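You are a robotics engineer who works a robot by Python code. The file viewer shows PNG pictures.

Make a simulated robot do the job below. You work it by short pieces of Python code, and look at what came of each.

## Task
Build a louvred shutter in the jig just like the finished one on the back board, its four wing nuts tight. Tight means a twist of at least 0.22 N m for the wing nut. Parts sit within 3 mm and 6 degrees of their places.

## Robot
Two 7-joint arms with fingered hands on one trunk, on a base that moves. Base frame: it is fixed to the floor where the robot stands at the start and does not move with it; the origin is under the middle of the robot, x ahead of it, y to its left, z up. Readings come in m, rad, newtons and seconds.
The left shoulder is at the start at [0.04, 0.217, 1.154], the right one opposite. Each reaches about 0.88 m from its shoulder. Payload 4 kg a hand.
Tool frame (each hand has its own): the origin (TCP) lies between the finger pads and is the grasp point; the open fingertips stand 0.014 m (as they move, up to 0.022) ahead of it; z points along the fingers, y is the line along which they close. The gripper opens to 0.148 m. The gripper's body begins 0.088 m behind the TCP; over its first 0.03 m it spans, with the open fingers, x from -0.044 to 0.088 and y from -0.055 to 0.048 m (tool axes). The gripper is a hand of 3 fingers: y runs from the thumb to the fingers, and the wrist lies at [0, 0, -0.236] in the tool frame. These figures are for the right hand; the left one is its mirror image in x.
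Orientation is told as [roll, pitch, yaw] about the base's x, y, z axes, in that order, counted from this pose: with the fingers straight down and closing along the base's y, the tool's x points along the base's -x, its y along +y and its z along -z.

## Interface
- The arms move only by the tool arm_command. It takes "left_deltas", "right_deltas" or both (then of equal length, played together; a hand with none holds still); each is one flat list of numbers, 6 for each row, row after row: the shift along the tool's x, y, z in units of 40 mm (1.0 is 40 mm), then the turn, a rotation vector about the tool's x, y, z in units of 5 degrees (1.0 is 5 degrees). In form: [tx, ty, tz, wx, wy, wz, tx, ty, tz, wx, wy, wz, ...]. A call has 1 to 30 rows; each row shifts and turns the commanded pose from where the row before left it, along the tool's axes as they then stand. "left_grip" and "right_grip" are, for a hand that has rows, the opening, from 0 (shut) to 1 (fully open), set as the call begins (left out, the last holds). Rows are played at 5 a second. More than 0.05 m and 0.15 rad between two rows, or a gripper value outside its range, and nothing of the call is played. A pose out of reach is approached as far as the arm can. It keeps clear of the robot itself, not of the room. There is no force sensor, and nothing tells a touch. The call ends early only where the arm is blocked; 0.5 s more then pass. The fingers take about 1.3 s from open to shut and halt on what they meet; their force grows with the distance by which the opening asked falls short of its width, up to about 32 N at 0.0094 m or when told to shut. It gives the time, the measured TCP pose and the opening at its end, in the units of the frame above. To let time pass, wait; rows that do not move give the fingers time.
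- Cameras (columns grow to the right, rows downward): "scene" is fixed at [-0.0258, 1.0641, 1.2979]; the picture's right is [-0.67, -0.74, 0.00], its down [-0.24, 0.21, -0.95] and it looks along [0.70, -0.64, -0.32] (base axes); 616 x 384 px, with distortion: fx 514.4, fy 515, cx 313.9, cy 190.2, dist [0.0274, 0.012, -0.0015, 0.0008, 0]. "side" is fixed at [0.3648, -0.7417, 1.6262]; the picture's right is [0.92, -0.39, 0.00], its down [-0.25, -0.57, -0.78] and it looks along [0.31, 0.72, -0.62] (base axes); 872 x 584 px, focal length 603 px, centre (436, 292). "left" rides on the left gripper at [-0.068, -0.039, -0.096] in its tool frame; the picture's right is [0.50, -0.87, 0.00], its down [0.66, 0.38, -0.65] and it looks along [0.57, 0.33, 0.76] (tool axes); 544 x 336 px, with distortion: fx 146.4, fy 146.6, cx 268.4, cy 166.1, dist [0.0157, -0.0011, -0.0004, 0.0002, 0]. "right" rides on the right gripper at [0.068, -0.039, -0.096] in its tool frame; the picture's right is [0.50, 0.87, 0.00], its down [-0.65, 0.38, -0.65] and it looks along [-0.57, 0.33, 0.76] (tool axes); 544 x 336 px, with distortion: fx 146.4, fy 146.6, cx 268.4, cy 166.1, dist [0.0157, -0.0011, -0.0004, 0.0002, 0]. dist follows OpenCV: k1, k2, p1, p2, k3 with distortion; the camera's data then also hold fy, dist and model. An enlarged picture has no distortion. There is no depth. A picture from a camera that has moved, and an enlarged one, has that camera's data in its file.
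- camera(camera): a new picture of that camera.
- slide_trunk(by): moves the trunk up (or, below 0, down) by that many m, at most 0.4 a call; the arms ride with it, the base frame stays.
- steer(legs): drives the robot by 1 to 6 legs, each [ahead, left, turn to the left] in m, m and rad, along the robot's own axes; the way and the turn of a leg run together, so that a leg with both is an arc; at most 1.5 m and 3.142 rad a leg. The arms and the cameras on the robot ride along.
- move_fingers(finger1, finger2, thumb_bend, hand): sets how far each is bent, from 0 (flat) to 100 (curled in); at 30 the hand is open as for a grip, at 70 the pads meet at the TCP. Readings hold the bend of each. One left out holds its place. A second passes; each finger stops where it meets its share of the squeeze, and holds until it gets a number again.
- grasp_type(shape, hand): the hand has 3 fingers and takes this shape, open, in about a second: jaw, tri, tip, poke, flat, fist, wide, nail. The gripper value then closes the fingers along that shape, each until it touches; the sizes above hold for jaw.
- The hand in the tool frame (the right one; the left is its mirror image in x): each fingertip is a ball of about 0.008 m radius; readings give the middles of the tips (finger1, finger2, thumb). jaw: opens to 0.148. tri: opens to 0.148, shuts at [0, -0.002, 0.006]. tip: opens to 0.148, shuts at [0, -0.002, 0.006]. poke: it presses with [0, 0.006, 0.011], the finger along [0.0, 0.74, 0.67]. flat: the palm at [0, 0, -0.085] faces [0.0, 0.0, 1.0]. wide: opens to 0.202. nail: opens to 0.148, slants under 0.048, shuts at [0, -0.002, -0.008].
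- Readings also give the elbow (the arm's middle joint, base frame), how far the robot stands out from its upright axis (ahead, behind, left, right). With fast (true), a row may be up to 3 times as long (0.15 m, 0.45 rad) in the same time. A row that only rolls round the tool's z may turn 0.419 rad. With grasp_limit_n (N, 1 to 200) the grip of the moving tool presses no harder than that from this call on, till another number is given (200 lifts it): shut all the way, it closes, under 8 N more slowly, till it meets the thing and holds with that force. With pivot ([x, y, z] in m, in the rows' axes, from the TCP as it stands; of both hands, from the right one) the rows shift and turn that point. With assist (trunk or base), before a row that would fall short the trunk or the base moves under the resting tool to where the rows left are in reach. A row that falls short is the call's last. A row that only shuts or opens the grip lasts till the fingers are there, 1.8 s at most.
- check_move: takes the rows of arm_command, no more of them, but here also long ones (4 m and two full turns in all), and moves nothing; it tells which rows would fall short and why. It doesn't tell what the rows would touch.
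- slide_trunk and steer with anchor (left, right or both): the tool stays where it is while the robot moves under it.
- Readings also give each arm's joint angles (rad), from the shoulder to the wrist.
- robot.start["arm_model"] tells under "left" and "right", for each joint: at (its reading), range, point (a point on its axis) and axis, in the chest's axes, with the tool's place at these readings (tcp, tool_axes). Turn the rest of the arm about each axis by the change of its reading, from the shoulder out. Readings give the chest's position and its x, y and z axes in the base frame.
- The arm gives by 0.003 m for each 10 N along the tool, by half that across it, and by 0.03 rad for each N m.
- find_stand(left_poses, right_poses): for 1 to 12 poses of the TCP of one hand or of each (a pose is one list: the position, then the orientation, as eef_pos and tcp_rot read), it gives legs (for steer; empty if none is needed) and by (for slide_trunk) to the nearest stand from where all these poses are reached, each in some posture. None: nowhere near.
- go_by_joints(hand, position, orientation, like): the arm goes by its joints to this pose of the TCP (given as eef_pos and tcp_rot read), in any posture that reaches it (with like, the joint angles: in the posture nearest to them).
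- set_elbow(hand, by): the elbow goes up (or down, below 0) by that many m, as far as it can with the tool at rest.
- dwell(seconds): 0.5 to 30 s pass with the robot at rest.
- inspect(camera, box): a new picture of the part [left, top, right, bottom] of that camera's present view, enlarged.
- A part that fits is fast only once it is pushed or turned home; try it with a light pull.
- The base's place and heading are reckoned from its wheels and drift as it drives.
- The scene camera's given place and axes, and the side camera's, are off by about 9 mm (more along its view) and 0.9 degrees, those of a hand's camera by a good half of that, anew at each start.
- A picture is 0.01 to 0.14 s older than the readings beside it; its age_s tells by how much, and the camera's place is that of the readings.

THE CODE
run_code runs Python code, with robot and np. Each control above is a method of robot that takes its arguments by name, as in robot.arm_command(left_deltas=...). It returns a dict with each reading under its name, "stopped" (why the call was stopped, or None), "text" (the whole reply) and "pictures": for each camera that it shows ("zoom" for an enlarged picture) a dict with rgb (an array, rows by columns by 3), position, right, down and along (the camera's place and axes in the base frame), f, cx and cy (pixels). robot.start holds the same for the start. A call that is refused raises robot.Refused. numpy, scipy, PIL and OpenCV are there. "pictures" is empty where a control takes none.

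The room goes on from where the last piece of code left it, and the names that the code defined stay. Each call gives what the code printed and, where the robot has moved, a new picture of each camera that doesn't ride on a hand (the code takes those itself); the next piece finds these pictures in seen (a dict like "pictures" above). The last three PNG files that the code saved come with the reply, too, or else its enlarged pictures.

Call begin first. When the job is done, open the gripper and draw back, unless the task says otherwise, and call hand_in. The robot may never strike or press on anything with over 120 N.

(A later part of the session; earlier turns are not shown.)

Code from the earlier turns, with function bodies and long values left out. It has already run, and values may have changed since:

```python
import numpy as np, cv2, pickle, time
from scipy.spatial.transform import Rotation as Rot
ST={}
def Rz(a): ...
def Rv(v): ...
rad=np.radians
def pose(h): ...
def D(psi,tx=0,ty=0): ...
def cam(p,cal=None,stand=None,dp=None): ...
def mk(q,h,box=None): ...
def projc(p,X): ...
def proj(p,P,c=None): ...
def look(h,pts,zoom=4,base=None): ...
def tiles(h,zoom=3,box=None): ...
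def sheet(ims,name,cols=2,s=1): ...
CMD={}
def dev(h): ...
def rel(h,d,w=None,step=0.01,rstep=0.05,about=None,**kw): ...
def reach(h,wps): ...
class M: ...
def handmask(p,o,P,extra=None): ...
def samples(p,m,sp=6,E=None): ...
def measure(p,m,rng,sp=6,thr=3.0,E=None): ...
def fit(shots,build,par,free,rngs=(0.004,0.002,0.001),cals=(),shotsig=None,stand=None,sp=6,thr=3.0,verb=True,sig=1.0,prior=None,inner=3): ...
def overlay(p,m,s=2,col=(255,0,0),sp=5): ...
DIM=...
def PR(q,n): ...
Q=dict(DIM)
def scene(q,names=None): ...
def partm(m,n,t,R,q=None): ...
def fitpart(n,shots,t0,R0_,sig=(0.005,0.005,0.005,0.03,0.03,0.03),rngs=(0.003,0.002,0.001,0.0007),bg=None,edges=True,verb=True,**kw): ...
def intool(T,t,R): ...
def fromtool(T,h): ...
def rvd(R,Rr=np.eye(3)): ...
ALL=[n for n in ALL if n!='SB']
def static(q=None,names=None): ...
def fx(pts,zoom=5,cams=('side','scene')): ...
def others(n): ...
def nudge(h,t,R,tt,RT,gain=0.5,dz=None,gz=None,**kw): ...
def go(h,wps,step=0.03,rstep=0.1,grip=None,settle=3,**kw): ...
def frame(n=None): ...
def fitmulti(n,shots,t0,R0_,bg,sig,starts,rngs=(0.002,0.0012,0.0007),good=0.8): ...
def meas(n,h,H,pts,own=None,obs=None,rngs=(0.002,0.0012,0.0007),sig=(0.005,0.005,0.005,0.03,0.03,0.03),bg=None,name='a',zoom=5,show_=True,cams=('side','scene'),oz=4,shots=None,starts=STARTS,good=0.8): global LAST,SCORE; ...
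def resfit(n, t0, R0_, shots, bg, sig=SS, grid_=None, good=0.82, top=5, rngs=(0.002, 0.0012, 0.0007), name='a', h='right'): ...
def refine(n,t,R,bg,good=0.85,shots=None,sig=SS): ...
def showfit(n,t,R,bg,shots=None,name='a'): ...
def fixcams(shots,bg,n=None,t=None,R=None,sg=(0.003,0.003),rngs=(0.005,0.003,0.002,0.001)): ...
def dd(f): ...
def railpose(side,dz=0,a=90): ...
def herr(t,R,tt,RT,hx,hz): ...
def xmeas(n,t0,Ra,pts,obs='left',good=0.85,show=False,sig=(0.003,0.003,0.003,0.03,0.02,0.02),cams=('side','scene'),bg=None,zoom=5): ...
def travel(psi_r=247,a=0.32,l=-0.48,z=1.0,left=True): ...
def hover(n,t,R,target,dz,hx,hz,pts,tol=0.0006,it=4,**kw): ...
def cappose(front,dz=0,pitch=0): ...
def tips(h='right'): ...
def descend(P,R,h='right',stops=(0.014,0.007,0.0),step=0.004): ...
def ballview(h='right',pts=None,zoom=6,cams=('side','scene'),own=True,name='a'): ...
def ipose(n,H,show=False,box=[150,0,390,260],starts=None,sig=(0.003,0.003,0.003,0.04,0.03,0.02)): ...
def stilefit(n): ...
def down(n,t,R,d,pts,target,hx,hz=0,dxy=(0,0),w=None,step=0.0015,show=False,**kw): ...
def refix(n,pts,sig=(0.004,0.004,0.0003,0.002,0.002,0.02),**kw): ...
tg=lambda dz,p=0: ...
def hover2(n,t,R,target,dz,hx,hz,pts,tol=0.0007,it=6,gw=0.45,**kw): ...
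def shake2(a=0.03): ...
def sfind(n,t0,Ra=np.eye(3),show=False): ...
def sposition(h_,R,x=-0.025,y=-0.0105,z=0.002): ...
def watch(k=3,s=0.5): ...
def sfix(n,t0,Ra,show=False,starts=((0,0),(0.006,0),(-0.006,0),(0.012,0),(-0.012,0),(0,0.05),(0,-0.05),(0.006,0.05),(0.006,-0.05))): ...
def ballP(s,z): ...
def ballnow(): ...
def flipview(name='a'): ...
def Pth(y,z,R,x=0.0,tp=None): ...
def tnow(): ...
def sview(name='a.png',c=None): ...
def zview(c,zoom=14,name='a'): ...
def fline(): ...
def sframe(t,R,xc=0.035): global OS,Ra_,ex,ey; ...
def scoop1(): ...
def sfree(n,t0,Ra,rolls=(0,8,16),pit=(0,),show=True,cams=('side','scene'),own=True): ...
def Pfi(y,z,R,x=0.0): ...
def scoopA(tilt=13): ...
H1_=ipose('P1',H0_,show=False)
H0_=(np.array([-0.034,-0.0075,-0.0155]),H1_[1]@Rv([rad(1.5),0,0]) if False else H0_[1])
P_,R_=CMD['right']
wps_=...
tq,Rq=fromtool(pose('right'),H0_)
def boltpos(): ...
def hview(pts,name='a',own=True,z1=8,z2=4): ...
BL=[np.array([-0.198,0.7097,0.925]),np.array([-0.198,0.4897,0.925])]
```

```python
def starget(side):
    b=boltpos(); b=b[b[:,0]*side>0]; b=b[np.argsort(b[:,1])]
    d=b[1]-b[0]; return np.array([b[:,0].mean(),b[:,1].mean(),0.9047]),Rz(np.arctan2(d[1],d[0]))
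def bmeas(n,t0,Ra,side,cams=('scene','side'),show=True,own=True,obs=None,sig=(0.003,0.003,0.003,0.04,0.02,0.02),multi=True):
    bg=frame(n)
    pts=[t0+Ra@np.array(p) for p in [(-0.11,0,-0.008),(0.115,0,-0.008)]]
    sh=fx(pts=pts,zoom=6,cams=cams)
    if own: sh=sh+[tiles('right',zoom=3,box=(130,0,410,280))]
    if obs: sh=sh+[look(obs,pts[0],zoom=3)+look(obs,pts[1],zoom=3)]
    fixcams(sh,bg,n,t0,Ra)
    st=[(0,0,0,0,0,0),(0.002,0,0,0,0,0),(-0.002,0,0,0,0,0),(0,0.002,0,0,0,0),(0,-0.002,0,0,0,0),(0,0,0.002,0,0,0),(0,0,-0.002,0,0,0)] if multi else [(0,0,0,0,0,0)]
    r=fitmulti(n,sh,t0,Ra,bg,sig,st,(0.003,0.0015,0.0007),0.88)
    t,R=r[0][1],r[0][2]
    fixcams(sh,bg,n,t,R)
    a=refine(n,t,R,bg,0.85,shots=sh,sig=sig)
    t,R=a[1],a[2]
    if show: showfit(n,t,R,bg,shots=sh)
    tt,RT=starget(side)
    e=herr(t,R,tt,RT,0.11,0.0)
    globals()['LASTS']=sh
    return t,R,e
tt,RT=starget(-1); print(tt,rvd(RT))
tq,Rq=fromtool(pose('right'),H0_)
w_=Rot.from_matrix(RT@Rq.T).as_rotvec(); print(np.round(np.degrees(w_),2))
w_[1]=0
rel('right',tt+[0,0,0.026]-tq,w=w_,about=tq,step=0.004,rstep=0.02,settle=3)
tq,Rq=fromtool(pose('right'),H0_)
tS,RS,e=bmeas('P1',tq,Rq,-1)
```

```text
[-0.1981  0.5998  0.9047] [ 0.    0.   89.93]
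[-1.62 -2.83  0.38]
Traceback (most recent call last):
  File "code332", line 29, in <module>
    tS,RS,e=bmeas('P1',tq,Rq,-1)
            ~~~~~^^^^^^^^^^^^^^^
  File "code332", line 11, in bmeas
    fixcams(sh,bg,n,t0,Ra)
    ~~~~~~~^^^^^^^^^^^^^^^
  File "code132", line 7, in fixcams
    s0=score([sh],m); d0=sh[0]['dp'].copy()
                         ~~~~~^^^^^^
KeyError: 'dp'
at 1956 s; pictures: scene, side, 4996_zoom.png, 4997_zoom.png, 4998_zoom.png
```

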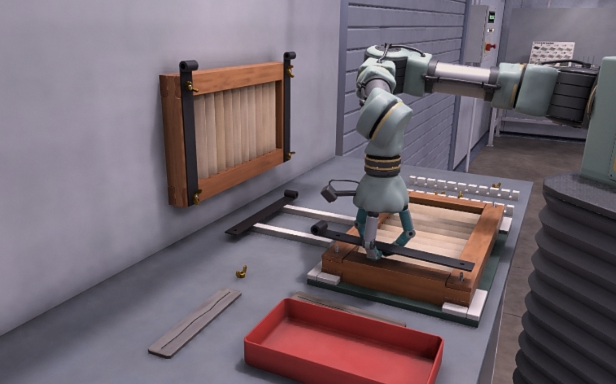

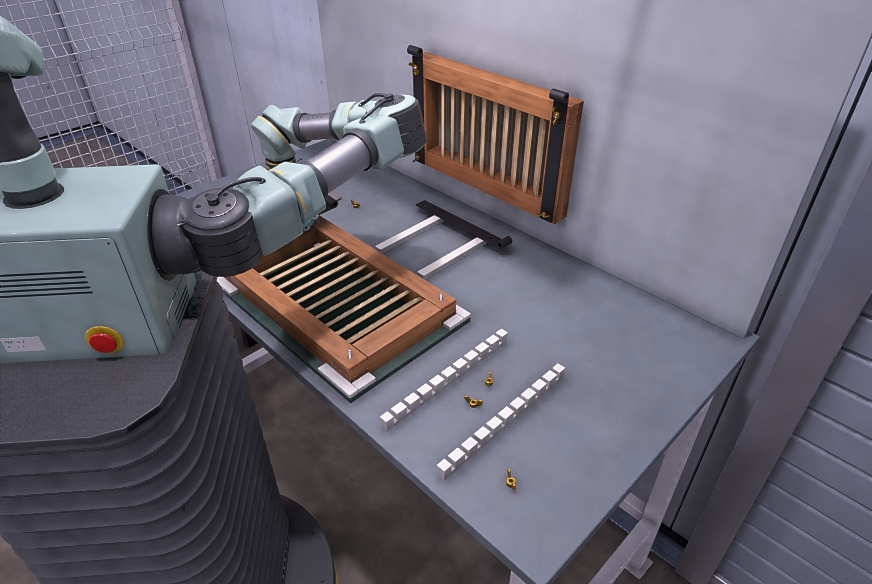

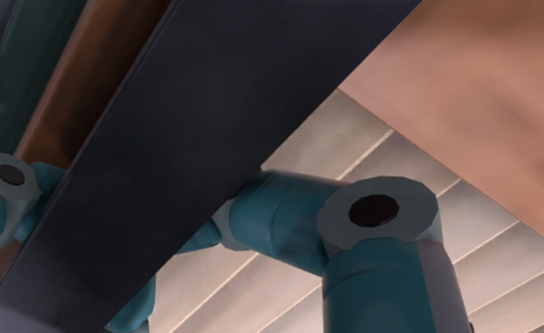

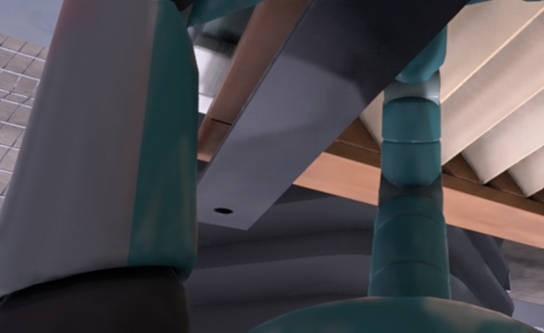

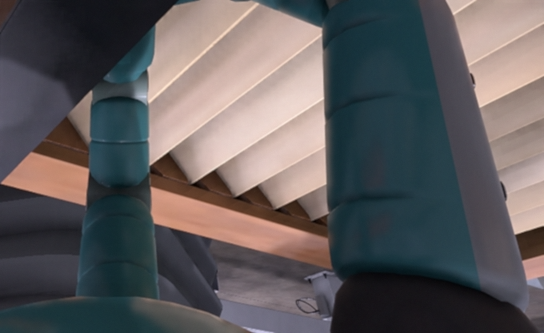

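```python
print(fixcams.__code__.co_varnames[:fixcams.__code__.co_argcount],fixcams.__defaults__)
def bmeas(n,t0,Ra,side,cams=('scene','side'),show=True,own=True,obs=None,sig=(0.003,0.003,0.003,0.04,0.02,0.02),multi=True):
    bg=frame(n)
    pts=[t0+Ra@np.array(p) for p in [(-0.11,0,-0.008),(0.115,0,-0.008)]]
    sh=fx(pts=pts,zoom=6,cams=cams)
    hs=[]
    if own: hs.append(tiles('right',zoom=3,box=(130,0,410,280)))
    if obs: hs.append(look(obs,pts[0],zoom=3)+look(obs,pts[1],zoom=3))
    for s in hs:
        for p in s: p['dp']=np.zeros(6)
    sh=sh+hs
    fixcams(hs,bg,n,t0,Ra)
    st=[(0,0,0,0,0,0),(0.002,0,0,0,0,0),(-0.002,0,0,0,0,0),(0,0.002,0,0,0,0),(0,-0.002,0,0,0,0),(0,0,0.002,0,0,0),(0,0,-0.002,0,0,0)] if multi else [(0,0,0,0,0,0)]
    r=fitmulti(n,sh,t0,Ra,bg,sig,st,(0.003,0.0015,0.0007),0.88)
    t,R=r[0][1],r[0][2]
    fixcams(hs,bg,n,t,R)
    a=refine(n,t,R,bg,0.85,shots=sh,sig=sig)
    t,R=a[1],a[2]
    if show: showfit(n,t,R,bg,shots=sh)
    tt,RT=starget(side)
    e=herr(t,R,tt,RT,0.11,0.0)
    globals()['LASTS']=sh
    return t,R,e
tS,RS,e=bmeas('P1',tq,Rq,-1,cams=('scene',))
```

```text
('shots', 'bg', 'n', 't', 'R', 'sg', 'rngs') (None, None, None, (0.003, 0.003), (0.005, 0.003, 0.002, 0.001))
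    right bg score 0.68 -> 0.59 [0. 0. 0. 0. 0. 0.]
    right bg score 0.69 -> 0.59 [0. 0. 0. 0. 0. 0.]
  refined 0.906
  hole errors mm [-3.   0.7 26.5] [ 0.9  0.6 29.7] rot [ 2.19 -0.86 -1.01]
at 1956 s; pictures: a.png
```

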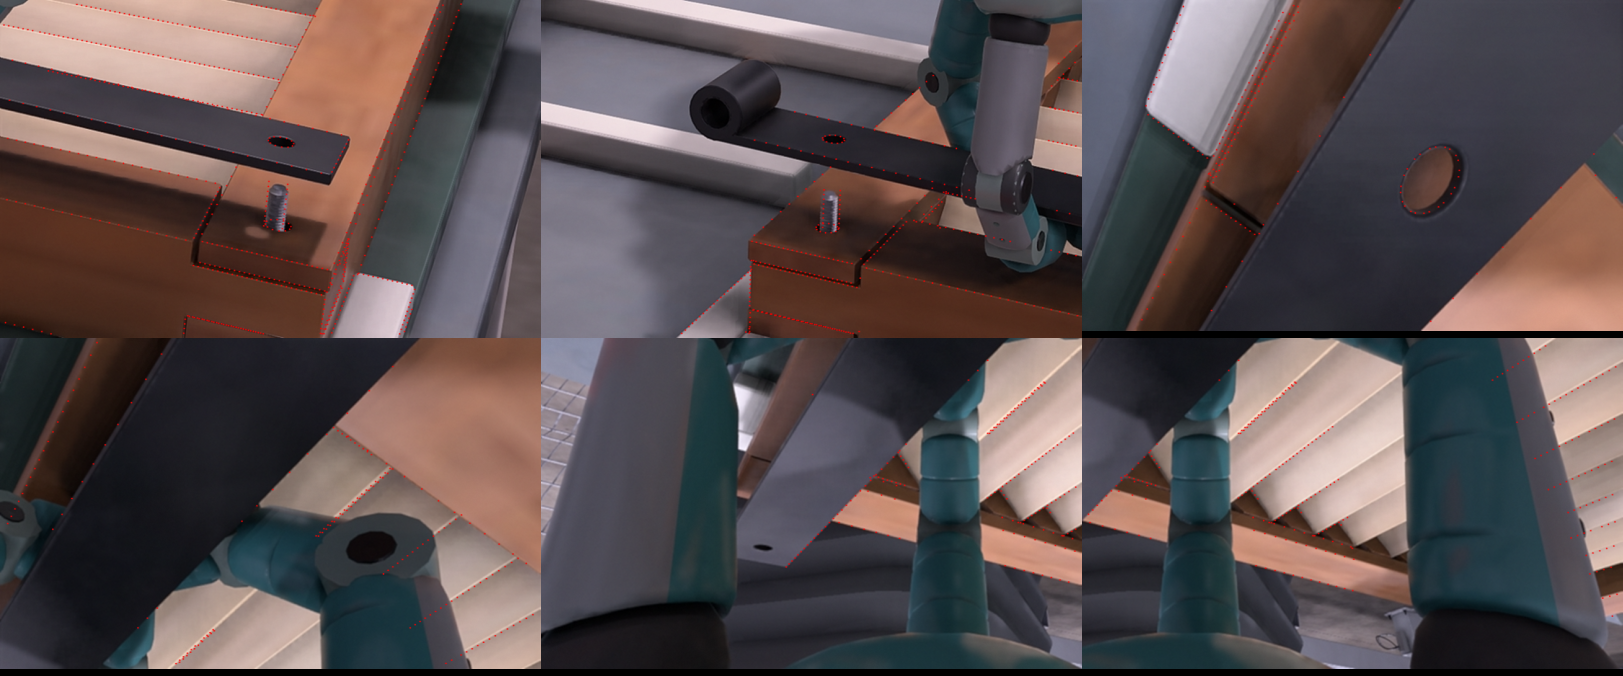

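```python
print(ALL); dd(others); dd(handmask); dd(measure); dd(samples); dd(showfit); dd(scene)
for n in ALL:
    if n[0] in 'RC': print(n,np.round(PR(Q,n)[0],4),rvd(PR(Q,n)[1]))
print({k:round(Q[k],4) for k in DIM if k in Q})
```

```text
['P2', 'SB', 'SA', 'L1', 'L3', 'L2', 'L6', 'L5', 'L7', 'L4', 'L8', 'L9', 'R2', 'L10', 'R1', 'C1', 'C2', 'P1']
others static ALL a =>a, a; n bool(!=) a =>a; ('names',) () =>a;
handmask np zeros|self len P () bool () =>hid; =>Bs; 'tips' p toolW p () =>T, R; hand_balls p 'tips' () =>b, Bs; append|self np c_ b None None None 3 R T @ T + b None None 3 () p get|self 'balls' () Bs append|self p 'balls' () Bs hid np vstack|self Bs () =>b, P; o - =>d; np linalg norm|self d 1 ('axis',) () =>L, d; L None None None / =>d; b None None None 3 o - =>c, d; c T @ =>s, c; c * sum|self 1 () None s, s * - =>d2; d2, b None None 3 2 ** < s 0 > & s, L None None None b None None 3 + < & any|self 1 ()
measure samples p, m sp, E () =>s; s np clip|self rng, s 'px' * 1.6 40 () =>N; int np ceil|self N max|self () () () 2 + =>Nm; np arange|self Nm Nm 0.01 + 0.5 () =>o, p; 'rgb' astype|self np float32 () =>img; 0 =>prof; (-1, -0.5, 0, 0.5, 1) =>k; s 'uv' None None None s 'n' None None None o None None None None * + s 'tv' s 'tl' None None None * k * None None None + astype|self np float32 () =>q; prof cv2 remap|self img, q (Ellipsis, 0) q (Ellipsis, 1) cv2 INTER_LINEAR cv2 BORDER_REPLICATE ('borderMode',) () 5 / + =>prof; gaussian_filter prof (0, 1, 0) () =>prof; np linalg norm|self np gradient|self prof 0.5 1 ('axis',) () 2 ('axis',) () 1.732 / =>g; g None None 1 -1 g None None None -2 > g None None 1 -1 g None None 2 None >= & np abs|self o 1 -1 () None N None None None <= & g None None 1 -1 thr > & =>pk; np where|self pk np sqrt|self g None None 1 -1 () np exp|self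 -0.5 o 1 -1 None N None None None / 2 ** * 1.5 * () * 0 () =>sc; sc argmax|self 1 () 1 + =>j; np arange|self len j () () =>i; sc max|self 1 () 0 > =>ok; g i j 1 - g i j g i j 1 + =>c; =>b; =>a; o j 0.25 a c - * np where|self a 2 b * - c + 0 == -1 a 2 b * - c + () / + =>off; s 'uv' s 'n' off None None None * + s 'm' =>; b s 'g' =>; off s 'off' =>; s items|self () k v =>k; =>v; k v ok =>s; =>k; =>v; ok any|self () s None =>v; =>k;
samples E m arr|self () E =>E; cam p () =>c, c; 0 =>o, p; 'rgb' shape None 2 =>H, W; E None None None 3 E None None 3 6 + 2 / =>mid, o; mid - =>v; np linalg norm|self v 1 ('axis',) () =>dist, v; dist None None None / =>v; E None None 6 9 v * sum|self 1 () 0.05 > E None None 9 12 v * sum|self 1 () 0.05 > | E None None 12 0 != | =>vis; np linalg norm|self np cross|self E None None 3 6 E None None None 3 - v () 1 ('axis',) () dist / p 'K' 0 * =>L; np where|self vis np clip|self np round|self L, sp / () 1 60 () 0 () astype|self int () =>n; np repeat|self np arange|self len E () () n () =>ei; len ei () 0 bool(==) np concatenate|self n k =>k, k; np arange|self k () 0.5 + k / =>k; () =>f; 0.5 f 0.5 - np clip|self 1 3 np maximum|self L, ei 3 () / - 0 1 () * + =>f; E, ei 3 6 E, ei None 3 - =>T; E, ei None 3 T f None None None * + =>P; T np linalg norm|self T 1 ('axis',) () None None None / =>T; np cross|self T o P - () =>side; side np linalg norm|self side 1 ('axis',) () None None None 1e-12 + /= =>side; P side E, ei 12 13 * + =>P; proj p P c () =>uv; np isfinite|self uv None None 0 () uv None None 0 4 > & uv None None 0 W 5 - < & uv None None 1 4 > & uv None None 1 H 5 - < & =>ok; ei f P T side uv a =>a; a ok =>a; =>ei; =>f; =>P; =>T; =>side; =>uv; len ei () 0 bool(==) occl m B o P () handmask p, o P () & =>ok; ei f P T side uv a =>a; a ok =>a; =>ei; =>f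; =>P; =>T; =>side; =>uv; len ei () 0 bool(==) proj p P T 0.0001 * + c () uv - =>tv; tv np linalg norm|self tv 1 ('axis',) () None None None 1e-12 + /= =>tv; dict ei f P side uv tv np stack|self tv None None 1 tv None None 0 1 () E, ei 13 p 'K' 0 P o - c 1 None None 2 @ / np clip|self L, ei 4 / 0.5 2.5 () ('ei', 'f', 'P', 'side', 'uv', 'tv', 'n', 'w', 'px', 'tl') () =>k; =>a; =>a;
showfit shots LAST =>shots; M () =>m; list bg E () m =>E; list bg B () m =>B; partm m, n t, R () M () =>mp; list bg B () mp =>B; partm mp, n t, R () shots sh p =>sh, sh; =>p, p; =>ps; =>sh; =>p; =>cnt; ps =>p; samples p, mp () =>s, cnt; append|self s 0 len s 'uv' () () sorted np argsort|self cnt () None None -1 None 6 () =>idx; sheet idx i =>i; cv2 resize|self overlay ps, i m 872 ps, i 'rgb' shape 1 / ('s',) () None 0.62 0.62 cv2 INTER_AREA ('fx', 'fy', 'interpolation') () =>i; name 3 ('cols',) () =>p; =>sh; =>i;
scene M () =>m; names ALL =>n; PR q, n () =>t, R; n 'SB' bool(==) stile m, q t, R 1 () n 'SA' bool(==) stile m, q t, R -1 () rail cap strap slat ('R', 'C', 'P', 'L') n 0 m, q t, R () m
R2 [-0.1994  0.5994  0.8615] [-0.    0.03 90.01]
R1 [0.1978 0.5995 0.8619] [-0.45 -0.23 89.84]
C1 [-0.0002  0.7107  0.8974] [-0.24 -0.01 -0.08]
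C2 [0.0006 0.4886 0.8974] [-0.16 -0.01 -0.01]
{'z0': np.float64(0.8495), 'sL': np.float64(0.2198), 'sW': np.float64(0.0199), 'sH': np.float64(0.0351), 'tH': np.float64(0.0172), 'sB': np.float64(0.1759), 'bx': np.float64(0.1981), 'bz': 0.06, 'br': 0.0028, 'sd': np.float64(0.0107), 'rL': np.float64(0.13), 'rW': np.float64(0.0214), 'rB': np.float64(0.0893), 'rH': np.float64(0.043), 'rt0': np.float64(0.0176), 'rt1': np.float64(0.0351), 'ry': np.float64(0.1102), 'hr': np.float64(0.0039), 'cL': np.float64(0.22), 'cW': np.float64(0.0199), 'cH': np.float64(0.0072), 'cx_': np.float64(0.1982), 'chr': np.float64(0.0038), 'pL0': np.float64(0.1279), 'pL1': 0.15, 'pW': np.float64(0.0161), 'pH': np.float64(0.0031), 'ph': np.float64(0.1101), 'phr': np.float64(0.0038), 'lL': np.float64(0.099), 'lT': np.float64(0.003), 'lH': np.float64(0.0388)}
at 1956 s; pictures: none, as the robot has not moved
```

```python
def solid(extra=()):
    m=static(names=['SA','SB','R1','R2','C1','C2']+list(extra))
    m2=static(names=[a for a in ALL if a[0]=='L'])
    m.B=list(m.B)+[b for b in m2.B]
    return m
def bmeas(n,t0,Ra,side,cams=('scene','side'),show=True,own=True,obs=None,sig=(0.003,0.003,0.003,0.04,0.02,0.02),multi=True,extra=()):
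    bg=solid(extra)
    pts=[t0+Ra@np.array(p) for p in [(-0.11,0,-0.008),(0.115,0,-0.008)]]
    sh=fx(pts=pts,zoom=6,cams=cams)
    hs=[]
    if own: hs.append(tiles('right',zoom=3,box=(130,0,410,280))+look('right',pts[0]+[0,0.01,-0.01],zoom=6))
    if obs: hs.append(look(obs,pts[0],zoom=3)+look(obs,pts[1],zoom=3))
    for s in hs:
        for p in s: p['dp']=np.zeros(6)
    sh=sh+hs
    fixcams(hs,bg,n,t0,Ra,sg=(0.002,0.006),rngs=(0.003,0.002,0.001,0.0006))
    st=[(0,0,0,0,0,0),(0.002,0,0,0,0,0),(-0.002,0,0,0,0,0),(0,0.002,0,0,0,0),(0,-0.002,0,0,0,0),(0,0,0.002,0,0,0),(0,0,-0.002,0,0,0)] if multi else [(0,0,0,0,0,0)]
    r=fitmulti(n,sh,t0,Ra,bg,sig,st,(0.003,0.0015,0.0007),0.88)
    t,R=r[0][1],r[0][2]
    a=refine(n,t,R,bg,0.85,shots=sh,sig=sig)
    t,R=a[1],a[2]
    globals()['LASTS']=sh; globals()['LASTB']=bg
    if show: sshow(n,t,R)
    tt,RT=starget(side)
    e=herr(t,R,tt,RT,0.11,0.0)
    return t,R,e
def sshow(n,t,R,name='a'):
    m=M(); m.E=list(LASTB.E); m.B=list(LASTB.B); partm(m,n,t,R)
    ps=[p for s in LASTS for p in s]
    own=[p for p in ps if p['cam']=='right']; oth=[p for p in ps if p['cam']!='right']
    sel=oth[:4]+([own[1],own[-1]] if own else [])
    ims=[cv2.resize(overlay(p,m,s=872/p['rgb'].shape[1]),(816,520),interpolation=cv2.INTER_AREA) for p in sel]
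    sheet(ims,name,cols=2)
tS,RS,e=bmeas('P1',tS,RS,-1,cams=('scene',))
```

```text
right bg score 0.76 -> 0.66 [0. 0. 0. 0. 0. 0.]
  refined 0.909
  hole errors mm [-3.1  0.7 26.5] [ 0.9  0.6 29.7] rot [ 2.19 -0.84 -1.03]
at 1956 s; pictures: a.png
```

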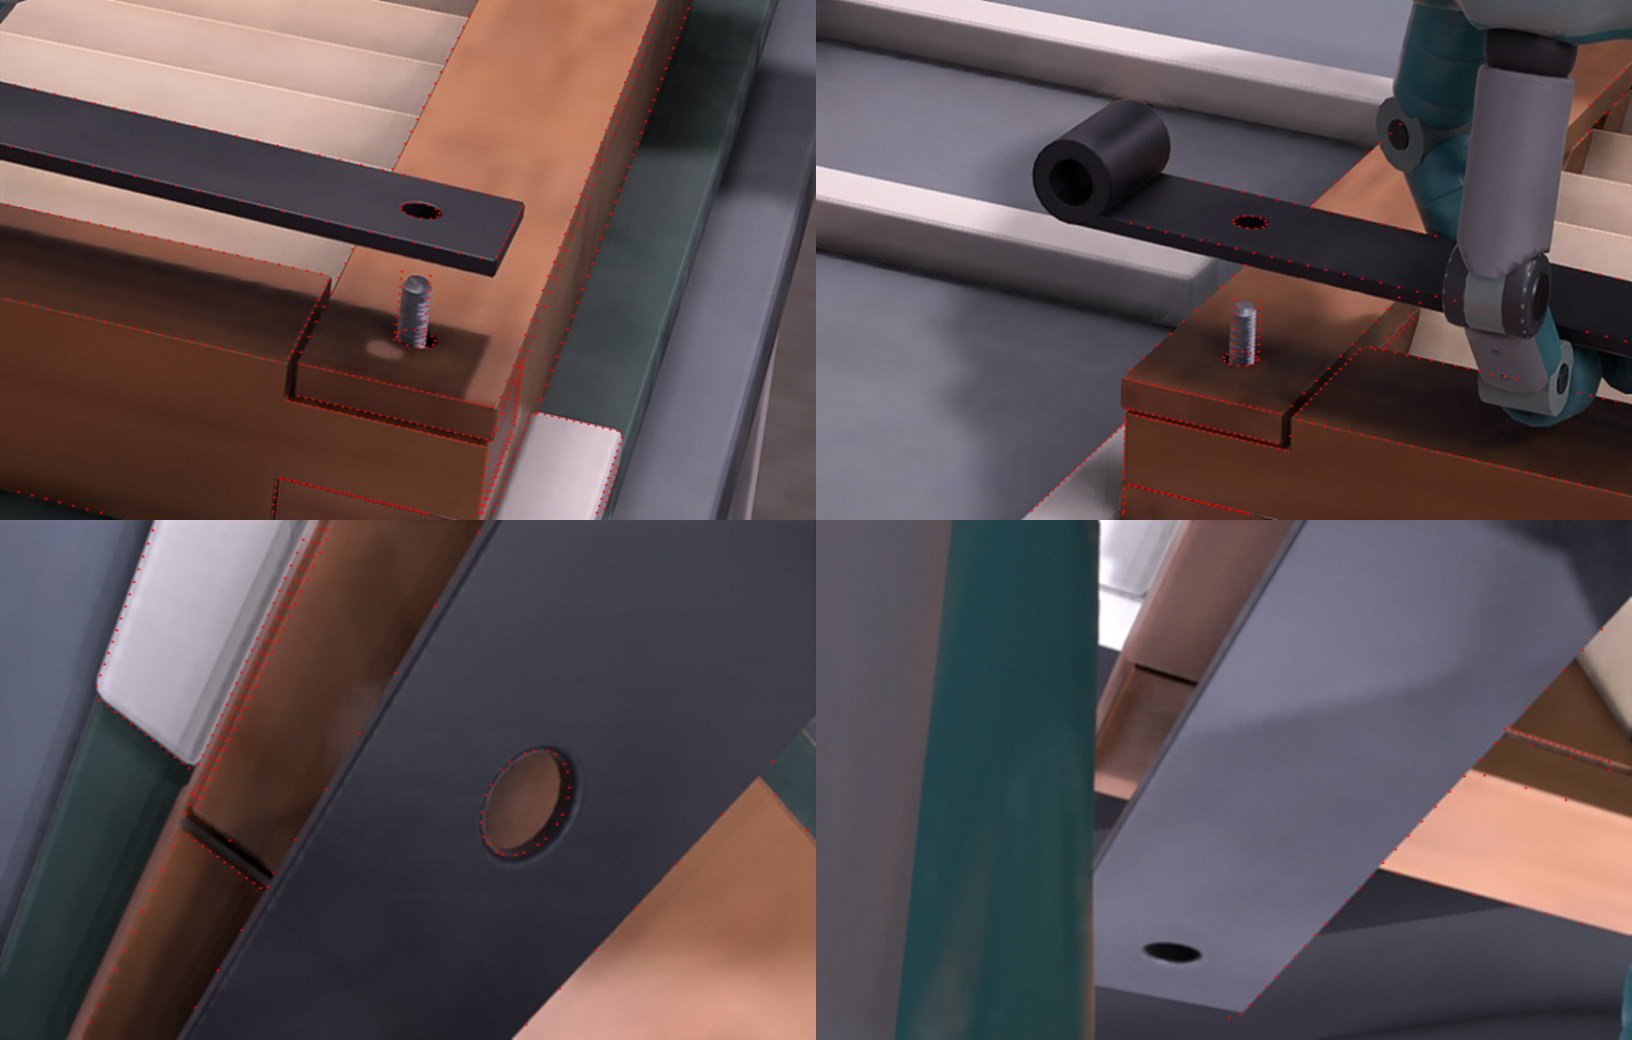

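```python
def smove(t,R,side,dz,pitch=0.0,gw=1.0,step=0.002,lat=1.0):
    tt,RT=starget(side)
    Hm=intool(pose('right'),t,R)
    RT2=RT@Rv([0,rad(pitch),0])
    w=Rot.from_matrix(RT2@R.T).as_rotvec()*gw; w[1]=0
    d=(tt+[0,0,dz]-t)*np.array([lat,lat,1])
    rel('right',d,w=w,about=t,step=step,rstep=0.02,settle=3)
    return fromtool(pose('right'),Hm)
tq,Rq=smove(tS,RS,-1,0.0215)
herr(tq,Rq,*starget(-1),0.11,0)
tS,RS,e=bmeas('P1',tq,Rq,-1,cams=('scene',),multi=False)
```

```text
hole errors mm [ 0.7 -1.9 20.9] [-0.5 -1.9 19.2] rot [2.28 0.45 0.31]
    right bg score 0.49 -> 0.86 [ 1.5 -0.5  0.5 -1.7  2.9 -1.8]
  refined 0.893
  hole errors mm [ 2.1 -0.1 22.2] [ 1.2 -0.1 19.9] rot [2.04 0.61 0.23]
at 1957 s; pictures: scene, side, a.png
```

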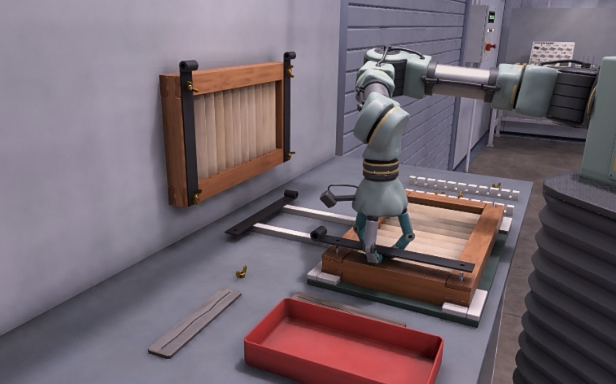

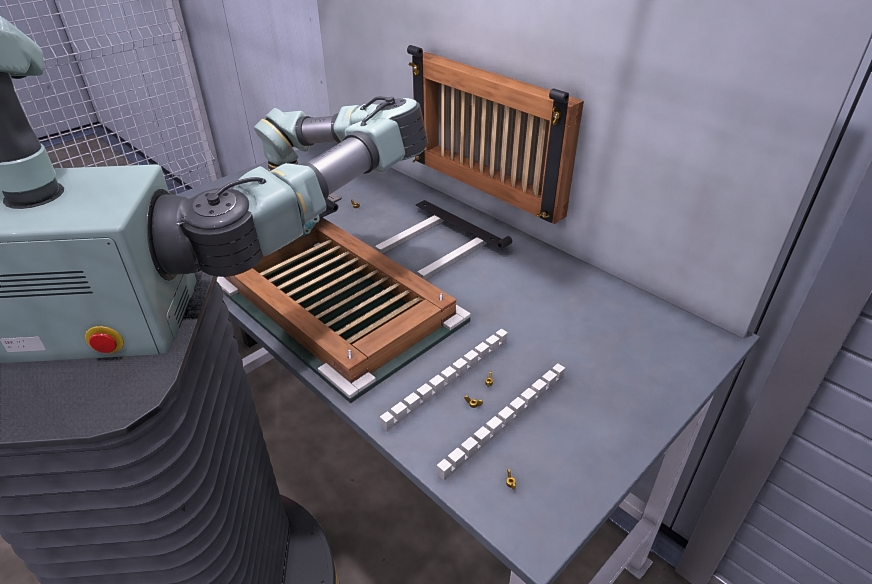

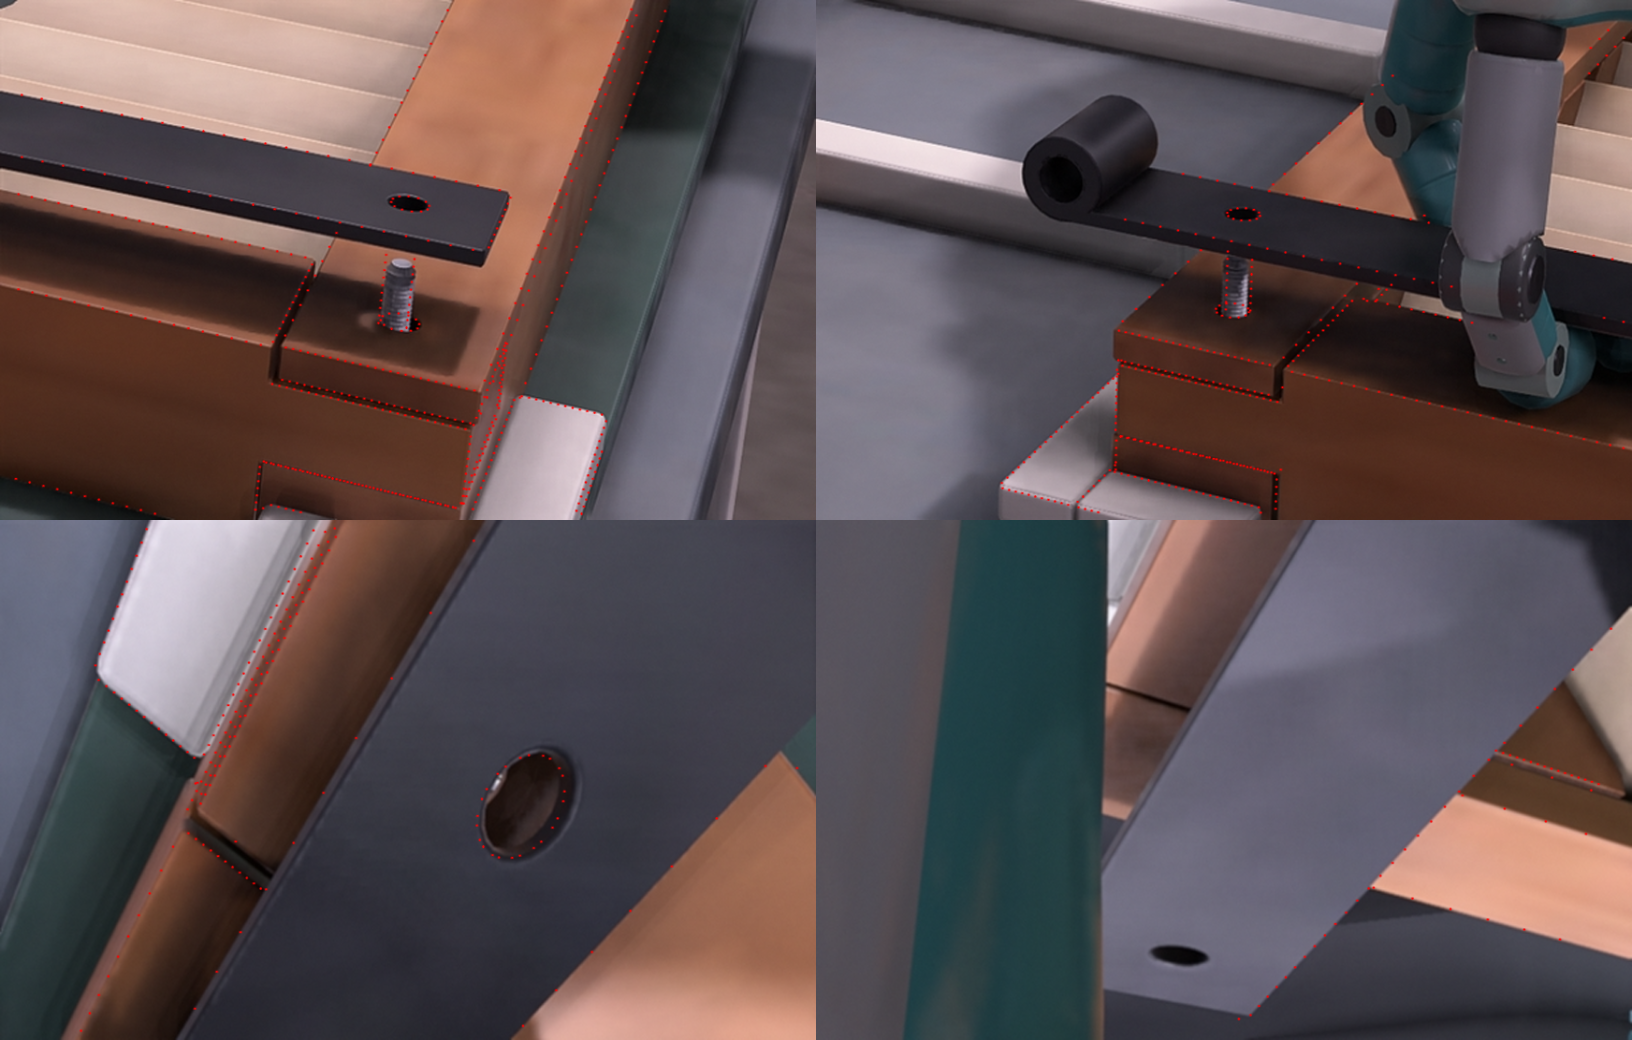

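```python
def zmark(p,pts,s=2.0,col=(255,0,0)):
    im=cv2.resize(p['rgb'],None,fx=s,fy=s,interpolation=cv2.INTER_CUBIC)
    im=np.clip(255*(im/255.)**0.7,0,255).astype(np.uint8)
    for q in proj(p,np.array(pts)):
        if np.isfinite(q).all(): cv2.circle(im,(int(round((q[0]+0.5)*s-0.5)),int(round((q[1]+0.5)*s-0.5))),2,col,-1)
    return im
bp=boltpos(); ims=[]
for b,cm in [(bp[2],'scene'),(bp[0],'scene'),(bp[1],'side'),(bp[3],'side')]:
    c=np.array([b[0],b[1],0.915])
    p=fx(pts=[c],zoom=18,cams=(cm,))[0][0]
    ims.append(cv2.resize(zmark(p,[[b[0],b[1],0.9047+k/1000] for k in (0,5,10,14,16,18,20)],s=816/p['rgb'].shape[1]),(816,520)))
sheet(ims,'a',cols=2)
```

```text
at 1957 s; pictures: a.png
```

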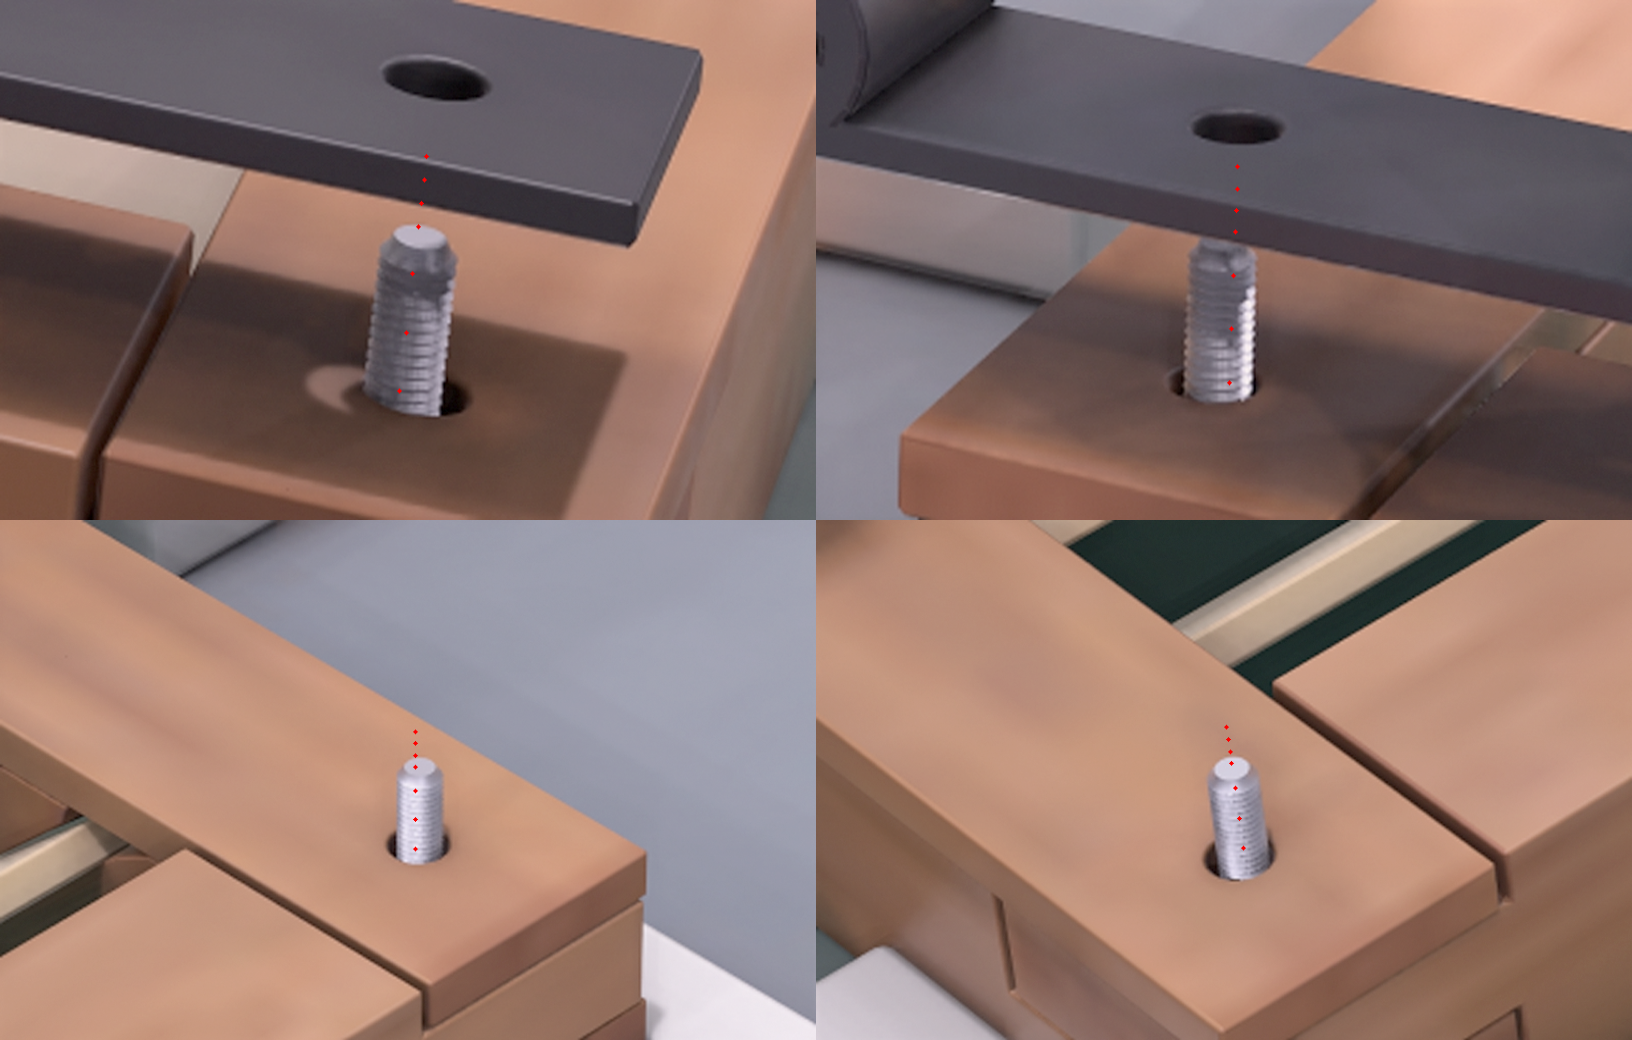

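```python
BOLT={(-1,0):np.array([-0.1982,0.4897]),(-1,1):np.array([-0.1980,0.7106]),(1,0):np.array([0.1978,0.4897]),(1,1):np.array([0.1984,0.7101])}
def starget(side):
    a,b=BOLT[(side,0)],BOLT[(side,1)]; d=b-a
    return np.array([*((a+b)/2),0.9047]),Rz(np.arctan2(d[1],d[0]))
# pitch<0 : knuckle (local +x) end up, front end down
tq,Rq=smove(tS,RS,-1,0.0225,pitch=-3.3)
herr(tq,Rq,*starget(-1),0.11,0)
tS,RS,e=bmeas('P1',tq,Rq,-1,cams=('scene',),multi=True)
```

```text
hole errors mm [ 0.9  1.2 16.6] [ 1.   0.8 30. ] rot [ 2.02 -3.52  0.05]
    right bg score 0.57 -> 0.86 [ 0.7 -1.5  0.5  3.   1.4 -2.9]
  refined 0.89
  hole errors mm [-0.6  0.6 15.9] [ 0.2  0.2 29.6] rot [ 2.28 -3.57 -0.15]
at 1959 s; pictures: scene, side, a.png
```

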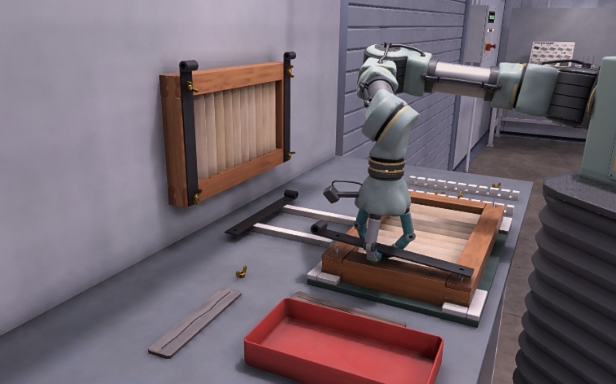

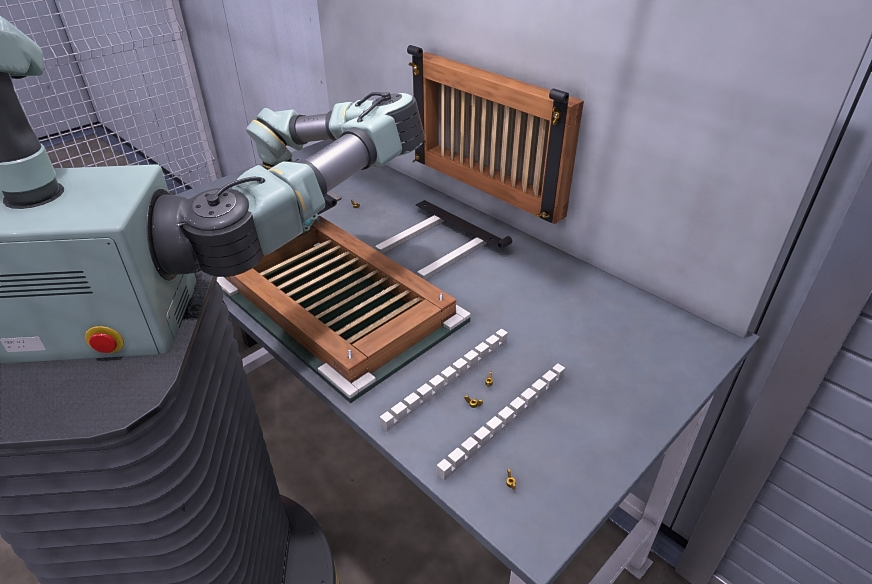

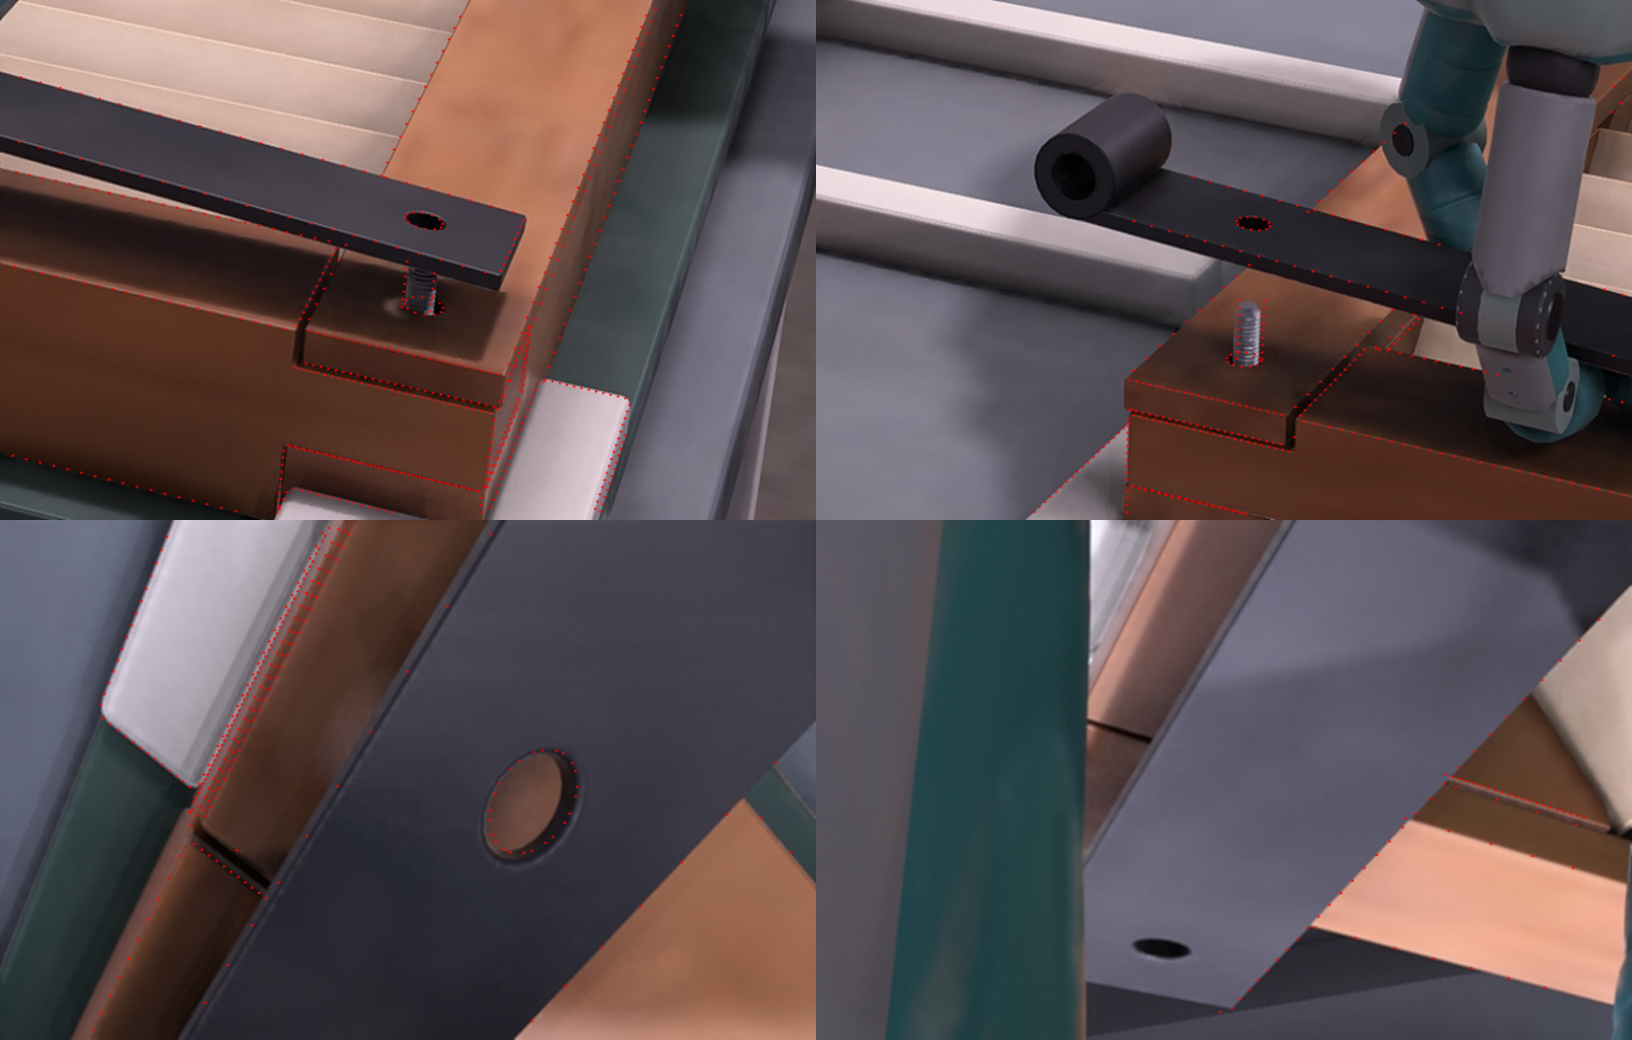

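```python
Hm=intool(pose('right'),tS,RS)
rel('right',[0.0002,-0.0005,-0.007],step=0.0012,settle=3)
tq,Rq=fromtool(pose('right'),Hm); herr(tq,Rq,*starget(-1),0.11,0); print(tips().tolist())
tS,RS,e=bmeas('P1',tq,Rq,-1,cams=('scene',),multi=True)
```

```text
hole errors mm [-1.4  0.8  9.7] [-1.   0.4 22.8] rot [ 2.28 -3.4  -0.04]
[[0.0099, 0.006, -0.0093], [-0.0097, 0.005, -0.0076], [-0.0003, -0.0119, -0.0082]]
    right bg score 0.38 -> 0.88 [ 1.  -0.8  1.3  2.4 -0.3 -1.2]
  refined 0.901
  hole errors mm [-0.5  0.5 10.3] [-0.3  0.1 23.3] rot [ 1.83 -3.4  -0.01]
at 1961 s; pictures: scene, side, a.png
```

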